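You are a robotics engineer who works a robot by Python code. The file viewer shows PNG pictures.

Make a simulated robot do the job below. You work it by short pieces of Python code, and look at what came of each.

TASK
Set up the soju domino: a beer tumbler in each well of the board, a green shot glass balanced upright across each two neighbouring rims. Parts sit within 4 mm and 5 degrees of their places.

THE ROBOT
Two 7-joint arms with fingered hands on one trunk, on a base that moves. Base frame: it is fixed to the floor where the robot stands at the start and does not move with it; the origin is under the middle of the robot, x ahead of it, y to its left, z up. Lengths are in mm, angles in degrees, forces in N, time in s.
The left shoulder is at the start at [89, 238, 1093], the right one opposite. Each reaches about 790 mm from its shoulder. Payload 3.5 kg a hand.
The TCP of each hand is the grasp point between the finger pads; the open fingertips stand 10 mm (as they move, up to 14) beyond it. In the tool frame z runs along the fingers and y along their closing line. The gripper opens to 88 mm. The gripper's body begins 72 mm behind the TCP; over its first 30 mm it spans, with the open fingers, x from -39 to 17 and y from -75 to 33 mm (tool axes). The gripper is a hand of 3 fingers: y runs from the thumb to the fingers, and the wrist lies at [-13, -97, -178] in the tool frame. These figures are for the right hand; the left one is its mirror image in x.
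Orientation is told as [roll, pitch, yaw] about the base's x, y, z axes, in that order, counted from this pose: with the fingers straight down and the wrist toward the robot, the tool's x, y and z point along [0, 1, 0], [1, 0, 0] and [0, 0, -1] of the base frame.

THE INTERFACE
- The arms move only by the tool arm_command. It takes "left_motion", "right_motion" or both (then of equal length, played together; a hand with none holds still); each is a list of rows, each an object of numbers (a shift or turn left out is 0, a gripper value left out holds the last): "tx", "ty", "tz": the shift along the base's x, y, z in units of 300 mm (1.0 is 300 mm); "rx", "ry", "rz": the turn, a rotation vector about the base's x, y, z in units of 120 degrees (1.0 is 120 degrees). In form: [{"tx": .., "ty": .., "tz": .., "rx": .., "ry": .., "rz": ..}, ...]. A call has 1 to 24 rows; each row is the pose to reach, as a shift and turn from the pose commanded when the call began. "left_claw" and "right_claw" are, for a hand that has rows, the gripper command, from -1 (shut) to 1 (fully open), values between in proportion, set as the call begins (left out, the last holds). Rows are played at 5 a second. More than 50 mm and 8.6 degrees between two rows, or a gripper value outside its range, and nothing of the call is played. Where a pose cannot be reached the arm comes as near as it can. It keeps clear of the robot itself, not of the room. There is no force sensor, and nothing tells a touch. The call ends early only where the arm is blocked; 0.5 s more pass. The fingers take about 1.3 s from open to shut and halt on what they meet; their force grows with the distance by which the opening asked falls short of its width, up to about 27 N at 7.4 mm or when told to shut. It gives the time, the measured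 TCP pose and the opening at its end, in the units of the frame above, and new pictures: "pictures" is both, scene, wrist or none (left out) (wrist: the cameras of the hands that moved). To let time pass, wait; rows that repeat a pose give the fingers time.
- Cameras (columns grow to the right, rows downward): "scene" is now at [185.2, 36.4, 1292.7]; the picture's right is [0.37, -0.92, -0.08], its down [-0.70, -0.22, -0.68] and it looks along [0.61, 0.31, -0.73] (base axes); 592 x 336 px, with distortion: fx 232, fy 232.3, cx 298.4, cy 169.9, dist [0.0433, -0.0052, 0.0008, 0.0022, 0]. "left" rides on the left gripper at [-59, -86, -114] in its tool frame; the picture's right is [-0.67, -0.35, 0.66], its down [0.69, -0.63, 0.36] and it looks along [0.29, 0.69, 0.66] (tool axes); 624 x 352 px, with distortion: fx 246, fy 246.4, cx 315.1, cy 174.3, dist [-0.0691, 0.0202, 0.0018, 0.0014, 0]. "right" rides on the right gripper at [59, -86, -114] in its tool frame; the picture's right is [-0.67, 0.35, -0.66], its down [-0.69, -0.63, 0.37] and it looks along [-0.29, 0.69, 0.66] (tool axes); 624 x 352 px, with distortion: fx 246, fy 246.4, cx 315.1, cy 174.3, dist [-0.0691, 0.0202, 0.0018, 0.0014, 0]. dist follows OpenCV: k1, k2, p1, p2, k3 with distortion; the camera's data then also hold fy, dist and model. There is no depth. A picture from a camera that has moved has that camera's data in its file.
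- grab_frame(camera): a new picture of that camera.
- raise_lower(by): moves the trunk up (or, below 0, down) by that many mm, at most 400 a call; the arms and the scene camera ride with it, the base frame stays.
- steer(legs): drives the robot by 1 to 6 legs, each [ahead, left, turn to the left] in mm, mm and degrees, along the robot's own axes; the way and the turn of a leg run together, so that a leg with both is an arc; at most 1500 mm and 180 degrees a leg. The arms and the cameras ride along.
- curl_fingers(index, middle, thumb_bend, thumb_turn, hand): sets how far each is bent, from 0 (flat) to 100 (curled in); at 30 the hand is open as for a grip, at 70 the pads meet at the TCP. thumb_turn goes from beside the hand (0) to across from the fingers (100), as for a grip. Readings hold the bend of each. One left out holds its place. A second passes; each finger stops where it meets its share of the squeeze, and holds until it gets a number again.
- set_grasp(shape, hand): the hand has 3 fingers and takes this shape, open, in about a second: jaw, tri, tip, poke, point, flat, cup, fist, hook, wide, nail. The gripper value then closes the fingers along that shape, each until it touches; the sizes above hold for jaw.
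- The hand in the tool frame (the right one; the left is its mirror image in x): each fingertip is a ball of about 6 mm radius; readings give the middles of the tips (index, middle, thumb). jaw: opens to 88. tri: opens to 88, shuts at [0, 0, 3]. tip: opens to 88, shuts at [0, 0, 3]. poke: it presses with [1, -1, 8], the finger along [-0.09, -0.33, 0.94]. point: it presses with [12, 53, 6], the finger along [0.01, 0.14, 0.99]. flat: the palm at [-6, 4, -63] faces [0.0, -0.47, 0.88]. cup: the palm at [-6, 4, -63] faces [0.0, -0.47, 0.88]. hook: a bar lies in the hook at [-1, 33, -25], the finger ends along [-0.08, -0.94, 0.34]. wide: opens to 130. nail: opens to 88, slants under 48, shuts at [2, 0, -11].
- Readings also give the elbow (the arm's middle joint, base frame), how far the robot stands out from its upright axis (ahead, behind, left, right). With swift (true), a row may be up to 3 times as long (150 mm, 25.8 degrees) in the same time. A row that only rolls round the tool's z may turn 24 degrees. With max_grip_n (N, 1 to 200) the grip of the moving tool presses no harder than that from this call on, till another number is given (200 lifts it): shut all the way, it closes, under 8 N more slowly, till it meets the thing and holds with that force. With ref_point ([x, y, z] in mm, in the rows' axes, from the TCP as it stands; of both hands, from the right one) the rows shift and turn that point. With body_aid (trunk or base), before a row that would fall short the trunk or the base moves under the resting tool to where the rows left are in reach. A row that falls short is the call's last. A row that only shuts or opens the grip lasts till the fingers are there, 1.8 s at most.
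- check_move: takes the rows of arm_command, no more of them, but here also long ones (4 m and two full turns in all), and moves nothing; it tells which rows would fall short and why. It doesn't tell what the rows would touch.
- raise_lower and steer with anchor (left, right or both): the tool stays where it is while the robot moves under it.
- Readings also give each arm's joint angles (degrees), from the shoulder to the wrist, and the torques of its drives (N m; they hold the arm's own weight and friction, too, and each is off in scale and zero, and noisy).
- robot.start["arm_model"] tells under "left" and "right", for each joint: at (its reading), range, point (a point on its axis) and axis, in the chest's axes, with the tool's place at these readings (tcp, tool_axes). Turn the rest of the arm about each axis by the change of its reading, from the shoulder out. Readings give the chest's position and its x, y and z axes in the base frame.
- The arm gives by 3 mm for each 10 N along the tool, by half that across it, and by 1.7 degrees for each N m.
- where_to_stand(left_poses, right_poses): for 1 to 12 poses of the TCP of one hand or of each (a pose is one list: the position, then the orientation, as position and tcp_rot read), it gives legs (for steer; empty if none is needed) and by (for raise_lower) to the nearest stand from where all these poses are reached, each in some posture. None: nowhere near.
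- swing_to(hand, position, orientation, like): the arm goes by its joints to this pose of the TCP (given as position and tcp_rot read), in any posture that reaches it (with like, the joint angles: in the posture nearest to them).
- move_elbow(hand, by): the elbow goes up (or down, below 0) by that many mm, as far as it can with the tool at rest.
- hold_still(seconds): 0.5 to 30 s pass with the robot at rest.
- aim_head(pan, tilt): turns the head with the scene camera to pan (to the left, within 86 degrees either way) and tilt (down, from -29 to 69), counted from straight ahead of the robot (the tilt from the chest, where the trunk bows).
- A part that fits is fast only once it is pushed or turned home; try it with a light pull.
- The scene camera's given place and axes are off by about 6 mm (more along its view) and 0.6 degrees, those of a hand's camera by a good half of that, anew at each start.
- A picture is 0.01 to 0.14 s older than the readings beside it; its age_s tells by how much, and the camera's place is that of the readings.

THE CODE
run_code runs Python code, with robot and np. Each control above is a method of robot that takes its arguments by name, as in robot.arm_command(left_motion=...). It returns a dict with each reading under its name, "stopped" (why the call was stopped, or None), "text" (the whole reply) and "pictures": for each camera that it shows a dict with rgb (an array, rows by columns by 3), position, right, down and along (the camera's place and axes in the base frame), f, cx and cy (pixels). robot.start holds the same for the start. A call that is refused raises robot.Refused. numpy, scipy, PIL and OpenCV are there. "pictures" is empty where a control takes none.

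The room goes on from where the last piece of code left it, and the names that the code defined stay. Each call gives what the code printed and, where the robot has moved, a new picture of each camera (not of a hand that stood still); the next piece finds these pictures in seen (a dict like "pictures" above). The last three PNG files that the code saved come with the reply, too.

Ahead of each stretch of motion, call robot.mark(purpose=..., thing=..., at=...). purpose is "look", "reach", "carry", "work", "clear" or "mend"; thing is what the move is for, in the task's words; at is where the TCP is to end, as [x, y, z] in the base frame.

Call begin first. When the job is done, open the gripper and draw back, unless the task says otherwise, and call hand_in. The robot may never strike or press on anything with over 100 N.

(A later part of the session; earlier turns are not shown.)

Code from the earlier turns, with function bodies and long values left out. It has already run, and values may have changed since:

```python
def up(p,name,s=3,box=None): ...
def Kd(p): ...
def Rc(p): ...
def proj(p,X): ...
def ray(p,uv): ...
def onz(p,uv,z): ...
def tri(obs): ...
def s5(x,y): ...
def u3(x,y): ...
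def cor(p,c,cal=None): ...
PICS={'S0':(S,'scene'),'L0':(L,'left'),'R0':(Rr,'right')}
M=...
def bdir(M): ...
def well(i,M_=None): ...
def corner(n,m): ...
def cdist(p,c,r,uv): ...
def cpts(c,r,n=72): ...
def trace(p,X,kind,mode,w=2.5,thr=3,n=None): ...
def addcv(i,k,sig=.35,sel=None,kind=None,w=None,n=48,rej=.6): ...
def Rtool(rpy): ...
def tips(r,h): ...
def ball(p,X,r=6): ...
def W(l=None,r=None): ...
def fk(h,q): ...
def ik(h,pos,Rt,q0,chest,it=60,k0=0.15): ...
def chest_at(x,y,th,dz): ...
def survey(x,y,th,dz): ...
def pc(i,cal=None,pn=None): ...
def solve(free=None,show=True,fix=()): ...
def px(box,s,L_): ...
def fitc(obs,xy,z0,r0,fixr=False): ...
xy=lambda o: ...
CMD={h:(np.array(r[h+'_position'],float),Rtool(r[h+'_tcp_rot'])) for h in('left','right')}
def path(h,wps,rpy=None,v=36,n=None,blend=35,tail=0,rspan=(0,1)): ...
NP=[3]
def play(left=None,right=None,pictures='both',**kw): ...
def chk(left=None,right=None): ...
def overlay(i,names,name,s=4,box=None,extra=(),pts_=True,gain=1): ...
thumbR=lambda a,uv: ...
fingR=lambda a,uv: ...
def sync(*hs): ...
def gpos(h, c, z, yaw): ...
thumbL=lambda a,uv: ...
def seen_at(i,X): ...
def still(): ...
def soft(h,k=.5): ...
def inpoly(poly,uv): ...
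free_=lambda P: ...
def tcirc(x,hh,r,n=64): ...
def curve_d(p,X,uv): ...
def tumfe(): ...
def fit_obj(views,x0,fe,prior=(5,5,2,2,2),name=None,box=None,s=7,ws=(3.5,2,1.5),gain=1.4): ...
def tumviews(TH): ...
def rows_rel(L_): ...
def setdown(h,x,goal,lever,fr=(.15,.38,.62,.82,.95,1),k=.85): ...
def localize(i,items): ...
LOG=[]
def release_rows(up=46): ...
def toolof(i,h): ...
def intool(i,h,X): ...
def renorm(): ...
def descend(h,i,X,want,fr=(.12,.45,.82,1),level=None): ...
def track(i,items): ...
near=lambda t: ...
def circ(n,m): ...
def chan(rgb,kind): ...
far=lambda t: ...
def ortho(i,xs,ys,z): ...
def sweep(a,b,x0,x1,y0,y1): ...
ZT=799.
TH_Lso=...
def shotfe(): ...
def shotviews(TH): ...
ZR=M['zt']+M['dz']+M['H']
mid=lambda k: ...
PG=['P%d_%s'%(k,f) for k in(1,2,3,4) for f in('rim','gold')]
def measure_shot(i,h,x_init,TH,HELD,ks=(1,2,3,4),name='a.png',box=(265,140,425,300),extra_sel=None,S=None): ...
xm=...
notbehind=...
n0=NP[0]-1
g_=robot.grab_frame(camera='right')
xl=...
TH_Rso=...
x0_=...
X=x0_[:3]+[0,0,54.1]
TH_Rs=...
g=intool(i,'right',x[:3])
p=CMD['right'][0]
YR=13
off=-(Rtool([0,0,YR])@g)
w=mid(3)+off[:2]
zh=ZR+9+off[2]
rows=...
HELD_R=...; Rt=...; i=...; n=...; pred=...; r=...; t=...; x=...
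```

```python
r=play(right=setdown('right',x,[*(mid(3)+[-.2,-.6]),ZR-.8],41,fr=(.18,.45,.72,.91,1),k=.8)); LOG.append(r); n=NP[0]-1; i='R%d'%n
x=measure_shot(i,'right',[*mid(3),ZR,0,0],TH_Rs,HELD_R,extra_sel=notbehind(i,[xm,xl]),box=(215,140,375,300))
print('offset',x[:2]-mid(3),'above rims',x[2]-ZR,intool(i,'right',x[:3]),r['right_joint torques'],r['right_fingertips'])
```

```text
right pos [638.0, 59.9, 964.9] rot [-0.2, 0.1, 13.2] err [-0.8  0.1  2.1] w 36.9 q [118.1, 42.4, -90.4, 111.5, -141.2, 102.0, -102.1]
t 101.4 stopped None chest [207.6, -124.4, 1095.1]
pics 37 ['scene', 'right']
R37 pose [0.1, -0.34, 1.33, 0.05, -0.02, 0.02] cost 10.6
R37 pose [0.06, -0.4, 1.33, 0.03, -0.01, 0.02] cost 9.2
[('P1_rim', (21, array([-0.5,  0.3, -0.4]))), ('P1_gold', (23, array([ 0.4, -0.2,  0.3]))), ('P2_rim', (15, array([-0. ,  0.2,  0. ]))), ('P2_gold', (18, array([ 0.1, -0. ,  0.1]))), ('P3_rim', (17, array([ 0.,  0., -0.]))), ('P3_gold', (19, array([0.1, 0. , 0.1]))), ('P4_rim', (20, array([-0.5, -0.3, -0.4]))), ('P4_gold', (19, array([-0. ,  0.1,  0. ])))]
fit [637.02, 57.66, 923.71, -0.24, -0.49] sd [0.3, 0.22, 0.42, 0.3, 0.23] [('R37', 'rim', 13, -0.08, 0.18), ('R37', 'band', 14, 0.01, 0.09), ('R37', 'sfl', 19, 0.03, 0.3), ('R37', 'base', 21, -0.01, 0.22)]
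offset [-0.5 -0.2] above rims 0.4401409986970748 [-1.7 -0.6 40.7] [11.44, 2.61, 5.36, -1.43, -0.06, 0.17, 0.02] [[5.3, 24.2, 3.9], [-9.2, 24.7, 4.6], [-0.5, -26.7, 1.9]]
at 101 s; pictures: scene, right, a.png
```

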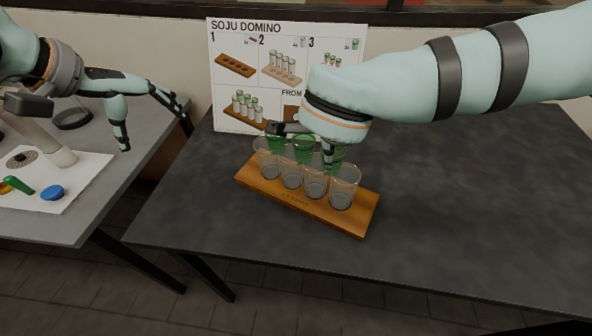

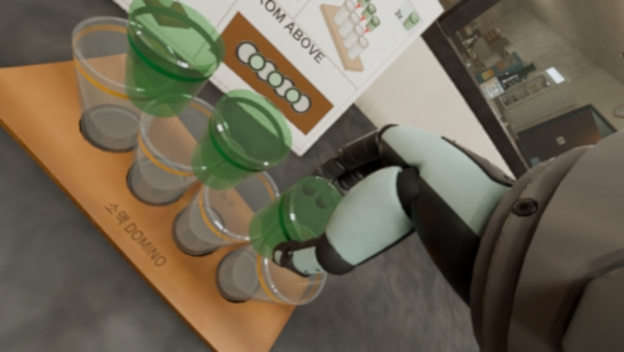

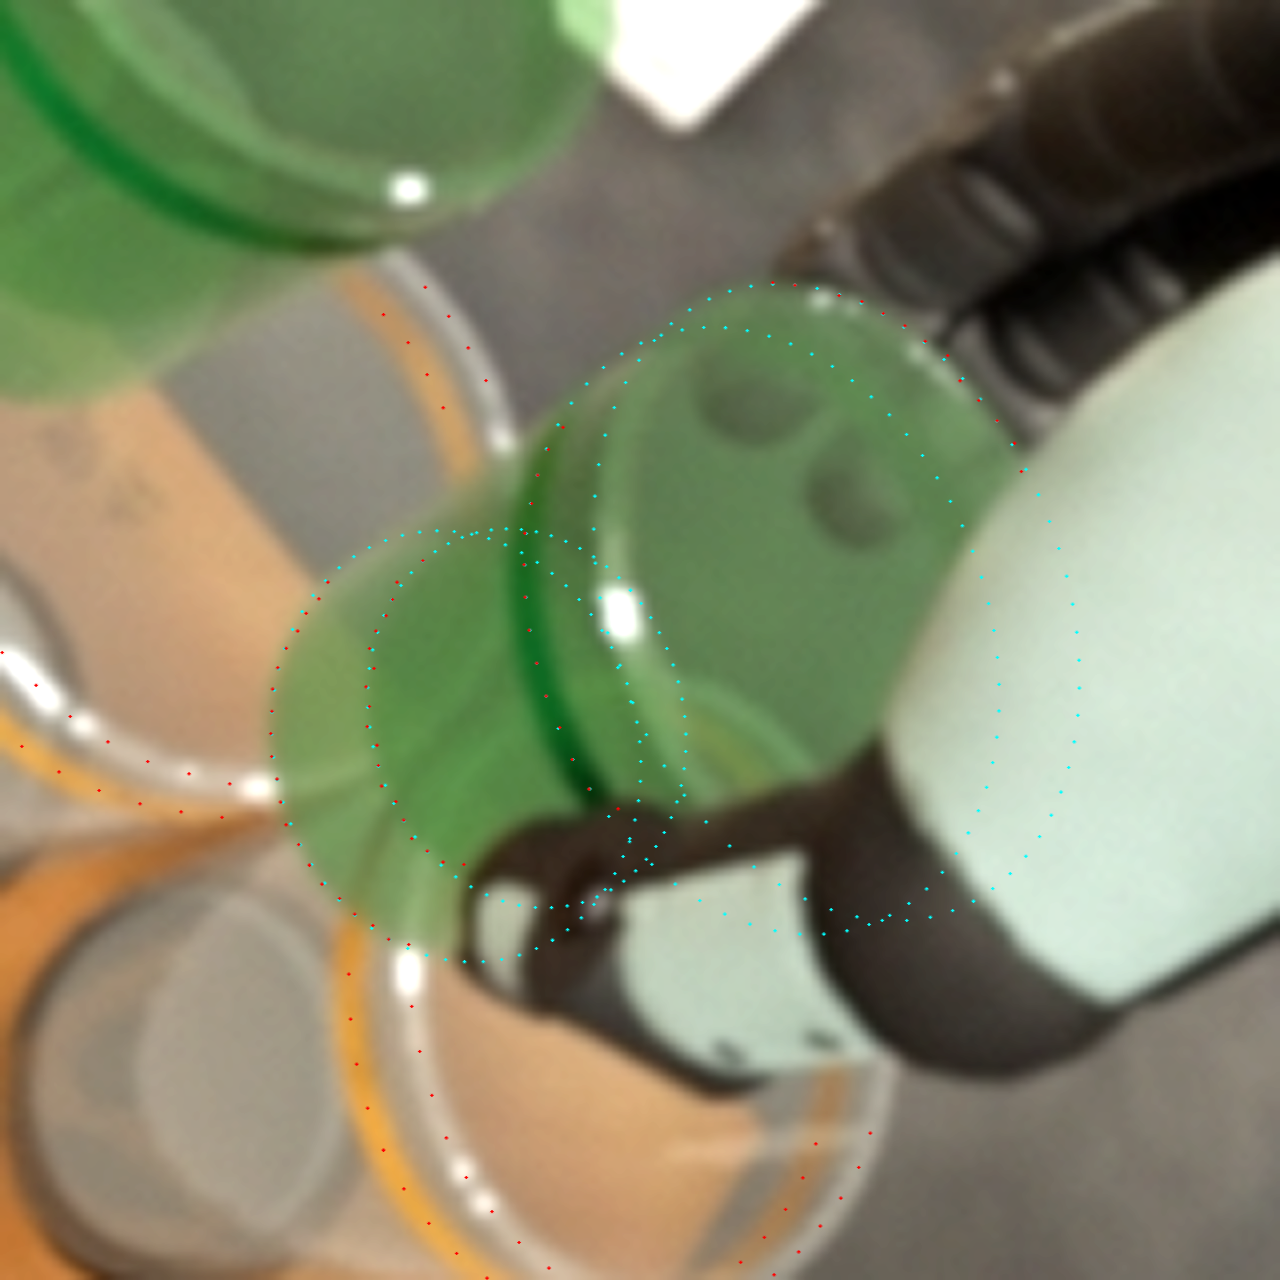

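```python
soft('right',.3); p=CMD['right'][0]
robot.mark(purpose='clear',thing='green shot glass',at=[655.,-110.,1040.])
r=play(right=rows_rel([(np.array([0,0,z]),np.zeros(3)) for z in(0,0,6,24,46)]),right_claw=.5,pictures='wrist'); n0=NP[0]-1
p=CMD['right'][0]
r=play(right=path('right',[[*(p[:2]+[3,-40]),1028],[655,-110,1040]],[0,0,22],v=38,blend=30),right_claw=1); LOG.append(r); n=NP[0]-1
g_=robot.grab_frame(camera='left'); PICS['L%d'%n]=(g_['pictures']['left'],'left')
i='R%d'%n0
HR=px((200,165),8,[(2300,-900),(650,200),(380,340),(190,560),(200,750),(350,850),(460,1080),(2300,1500)])
xr=measure_shot(i,'right',[*mid(3),ZR,0,0],TH_Rso,HR,extra_sel=notbehind(i,[xm,xl]),box=(200,165,350,300),name=None)
print('right shot: offset',xr[:2]-mid(3),xr[2]-ZR)
ideal=[np.r_[(well(k)+well(k+1))/2,ZR,0,0] for k in(1,2,3)]
ex=[tcirc(u,*v) for u in ideal for v in((54.1,24),(0,19.9))]+[cpts(np.r_[well(k),ZR],M['rt']) for k in(1,2,3,4)]
for j in('S%d'%n,'R%d'%n,'L%d'%n):
    nb=notbehind(j,[xm,xl,xr]); track(j,[('P%d_gold'%k,.4,nb) for k in(1,2,3,4)])
overlay('S%d'%n,[],'a.png',10,(230,105,385,245),gain=1.4,extra=ex,pts_=False)
overlay('R%d'%n,[],'b.png',5,(0,0,300,240),gain=1.1,extra=ex,pts_=False)
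overlay('L%d'%n,[],'c.png',6,(340,0,600,210),gain=1.3,extra=ex,pts_=False)
```

```text
right pos [637.9, 60.4, 1008.9] rot [-0.2, 0.1, 13.2] err [-0.7  0.6 -0.6] w 67.3 q [122.8, 44.5, -87.5, 109.8, -136.5, 104.8, -107.8]
t 103.9 stopped None chest [209.1, -123.4, 1093.7]
pics 38 ['right']
right pos [654.3, -110.2, 1040.3] rot [0.0, 0.0, 22.0] err [-0.7 -0.2  0.3] w 82.2 q [121.1, 83.5, -83.8, 136.3, -128.7, 95.3, -123.0]
t 105.7 stopped None chest [208.8, -124.2, 1093.3]
pics 39 ['scene', 'right']
R38 pose [-0.01, 0.29, 0.58, 0.07, -0.03, -0.01] cost 18.8
R38 pose [0.03, 0.21, 0.44, 0.04, -0.02, -0.02] cost 11.3
[('P1_rim', (21, array([-0.4,  0.1, -0.3]))), ('P1_gold', (18, array([ 0.2, -0.1,  0.1]))), ('P2_rim', (14, array([-0.1,  0. , -0. ]))), ('P2_gold', (15, array([0.2, 0.1, 0.1]))), ('P3_rim', (17, array([-0. ,  0.1, -0.1]))), ('P3_gold', (17, array([0.1, 0.1, 0. ]))), ('P4_rim', (14, array([-0.3,  0.2, -0.4]))), ('P4_gold', (14, array([ 2.9, -0.6,  2.9])))]
fit [637.25, 57.57, 923.26, -0.19, -0.37] sd [0.26, 0.22, 0.45, 0.3, 0.21] [('R38', 'rim', 26, -0.01, 0.15), ('R38', 'band', 18, -0.0, 0.09), ('R38', 'sfl', 19, 0.0, 0.21), ('R38', 'base', 23, 0.11, 0.21)]
right shot: offset [-0.3 -0.3] -0.01079966177519509
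S39 pose [0.02, -0.0, -0.17, -0.0, -0.0, -0.01] cost 0.9
S39 pose [0.07, -0.0, -0.14, 0.0, -0.0, -0.01] cost 1.5
[('P1_gold', (24, array([ 0.3, -0.3,  0.2]))), ('P2_gold', (15, array([-0.1,  0.5, -0. ]))), ('P3_gold', (17, array([-0.1, -0.1,  0.1]))), ('P4_gold', (33, array([0. , 0.2, 0.1])))]
none R39 P1_gold
R39 pose [-0.62, 0.04, 0.18, -0.01, -0.03, -0.02] cost 1.1
none R39 P1_gold
R39 pose [-0.73, 0.01, 0.24, -0.01, -0.03, -0.02] cost 1.5
[('P1_gold', None), ('P2_gold', (10, array([0.6, 0.2, 0.5]))), ('P3_gold', (14, array([ 0.1, -0. ,  0.1]))), ('P4_gold', (34, array([0.1, 0. , 0.2])))]
none L39 P4_gold
L39 pose [-1.23, -0.55, 0.41, 0.01, -0.08, -0.05] cost 2.0
none L39 P4_gold
L39 pose [-1.21, -0.56, 0.44, 0.01, -0.08, -0.05] cost 2.1
[('P1_gold', (37, array([-0.,  0., -0.]))), ('P2_gold', (22, array([0.1, 0.1, 0.1]))), ('P3_gold', (20, array([-0. , -0.1,  0. ]))), ('P4_gold', None)]
at 106 s; pictures: scene, right, a.png, b.png, c.png
```

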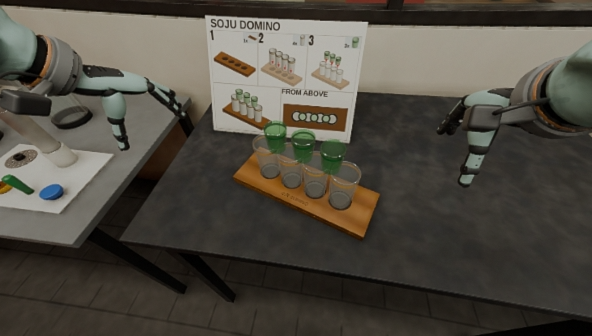

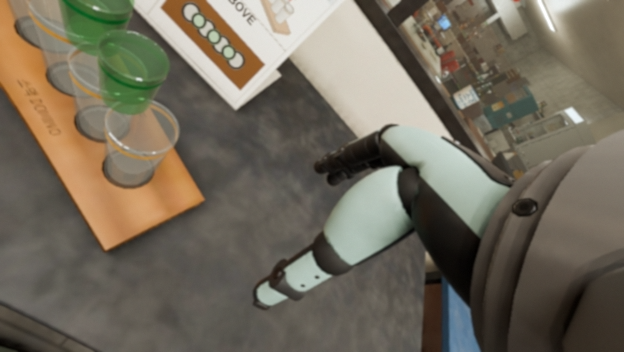

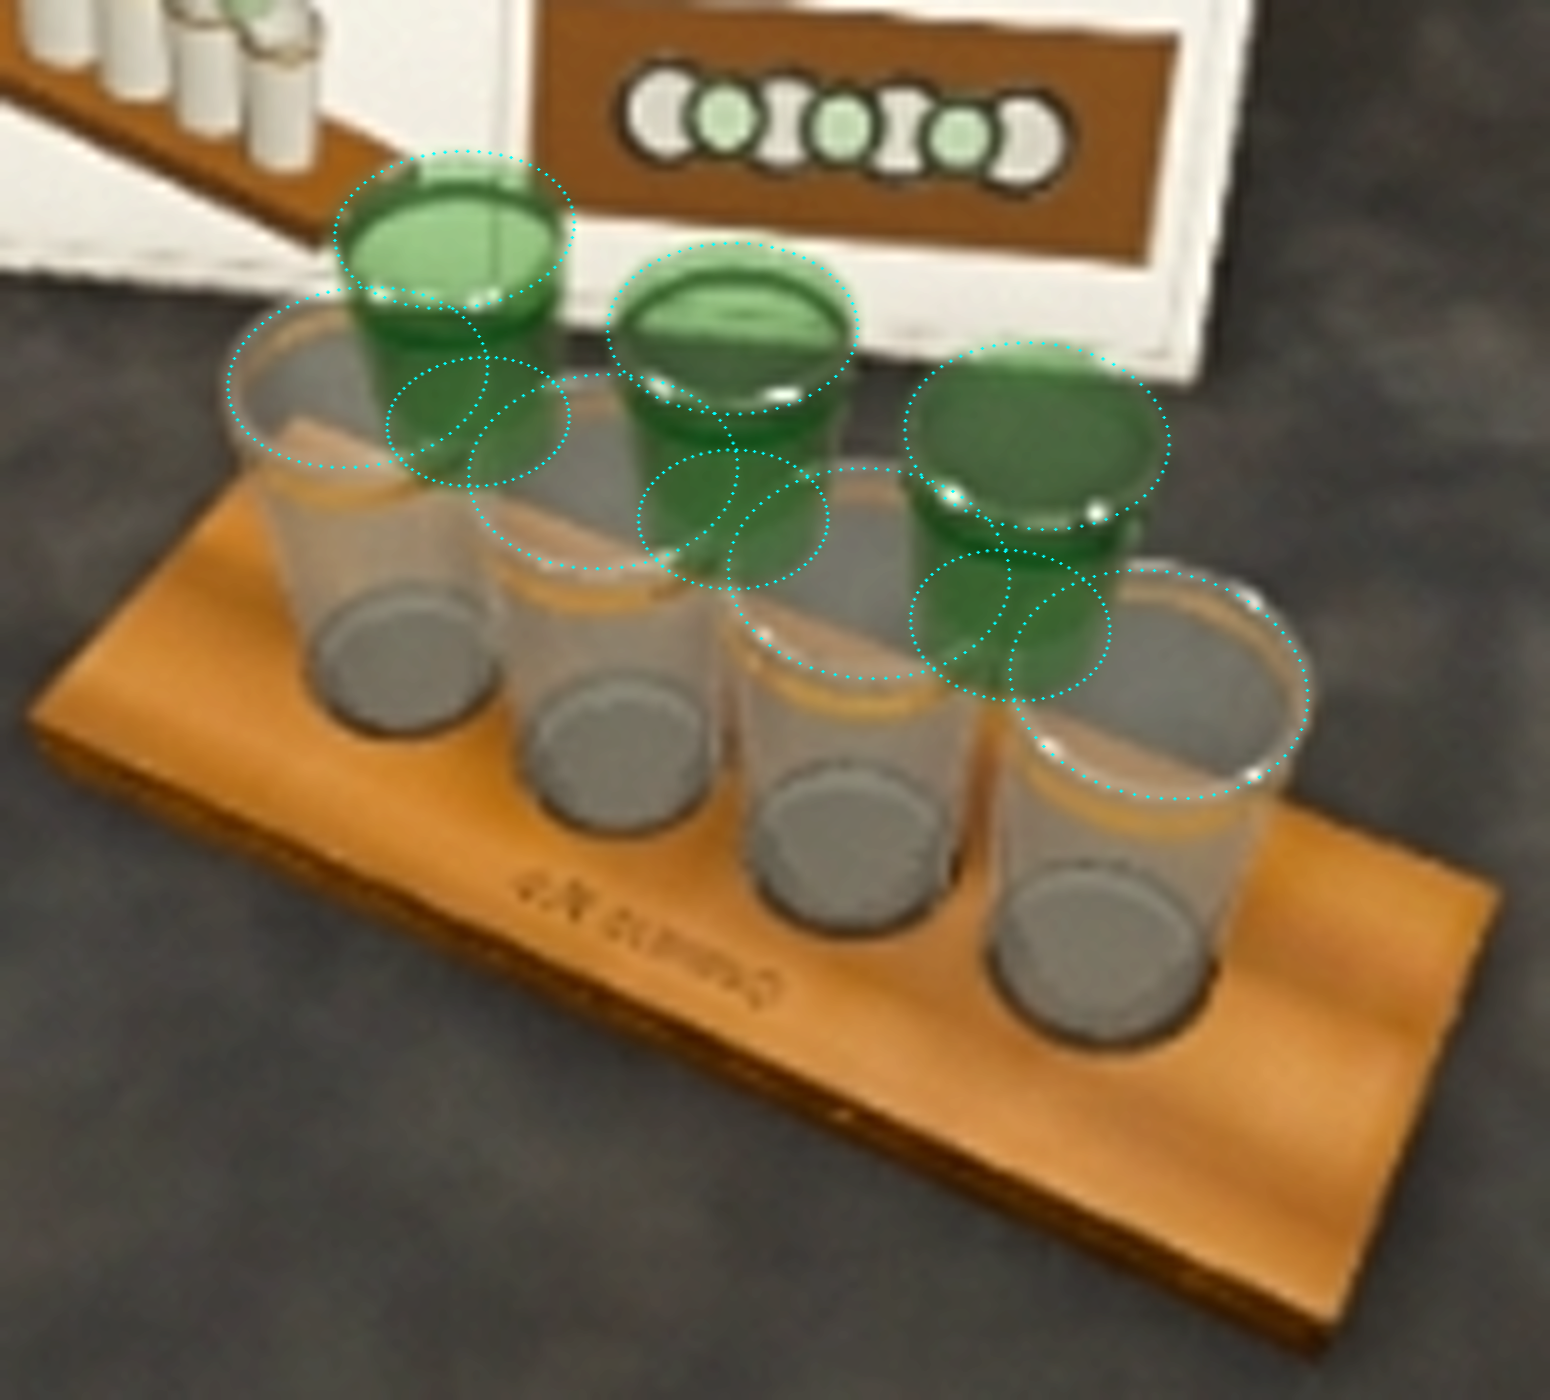

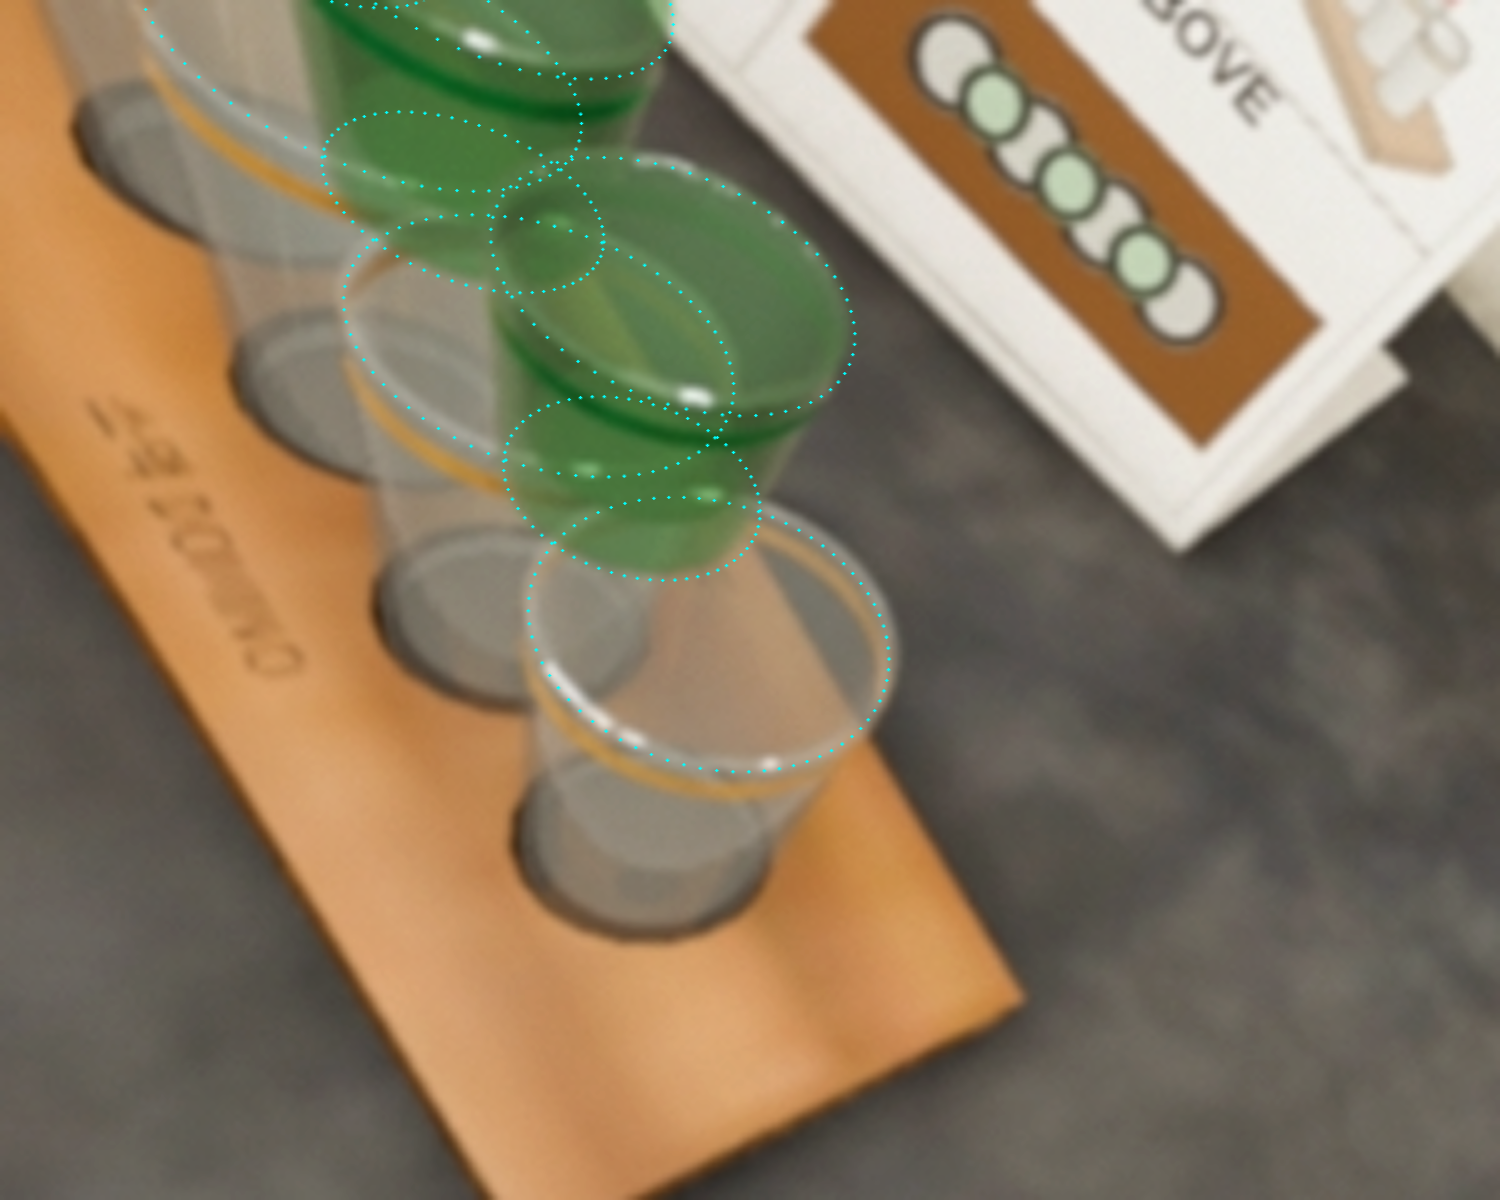

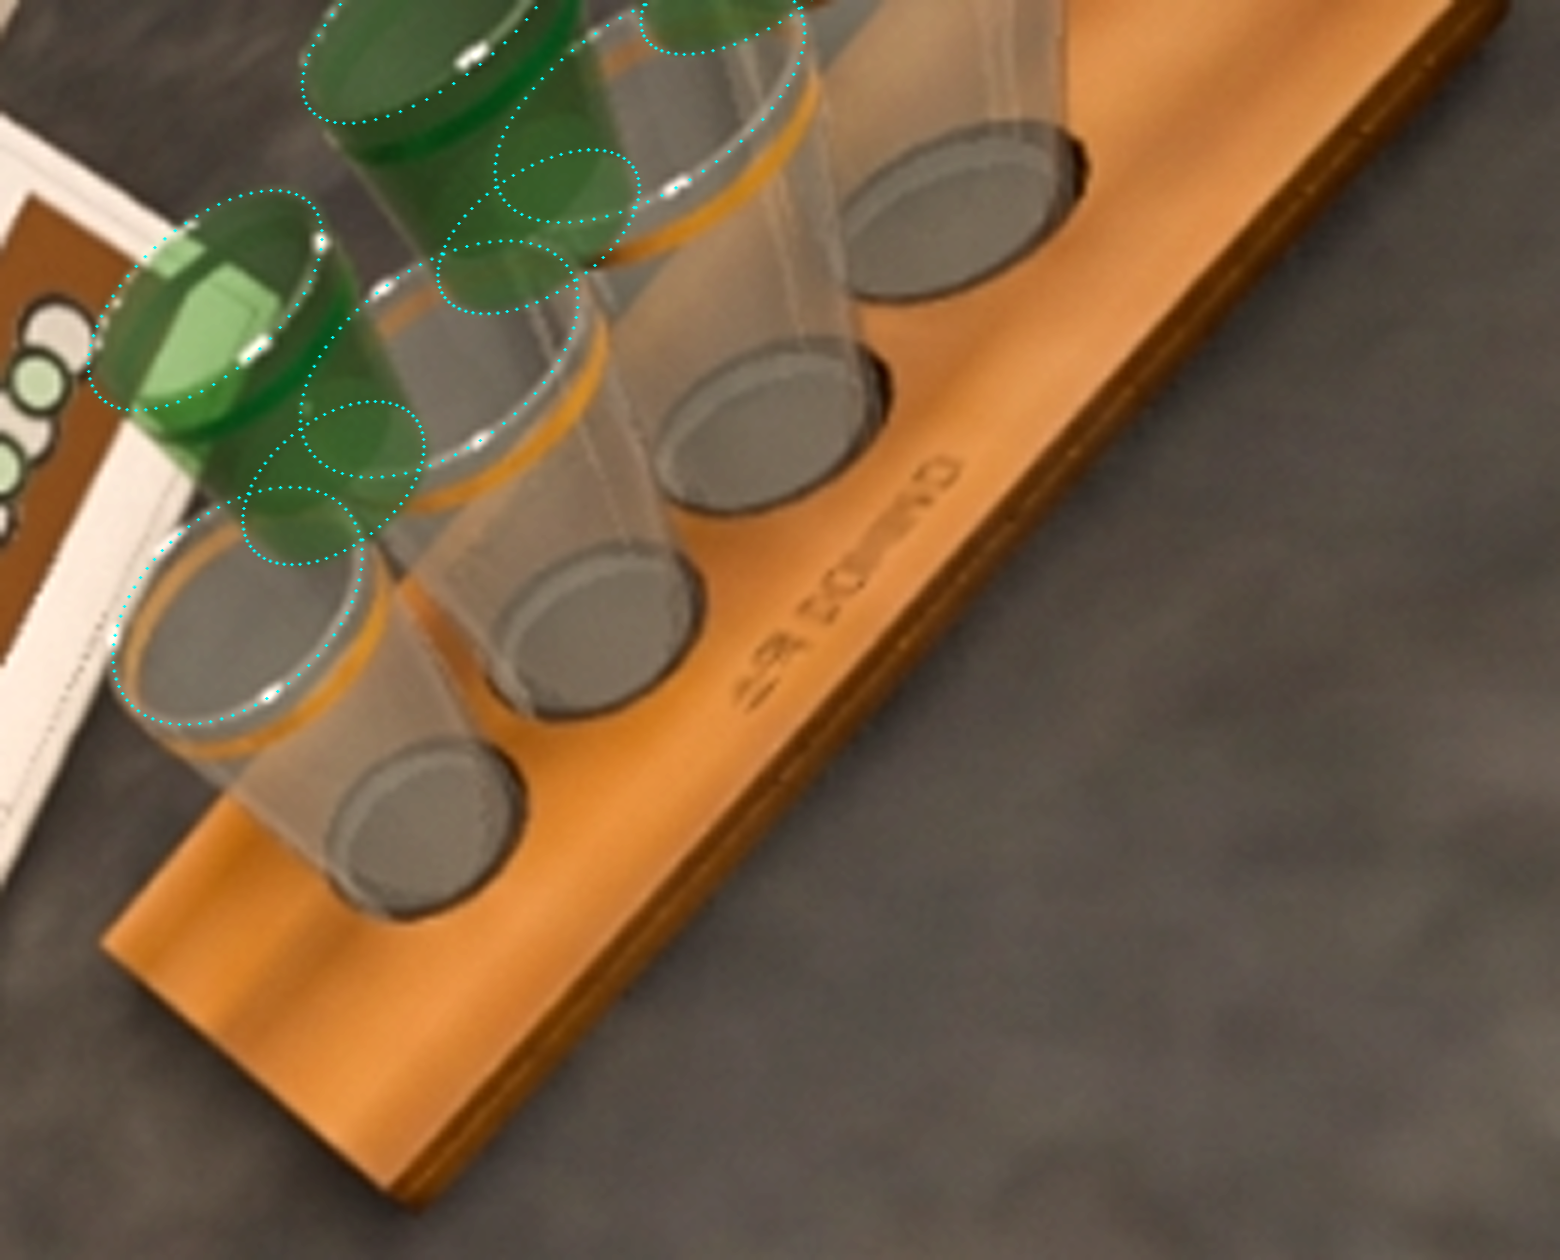

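Request:
hand_in()

```text
Handed in.
```

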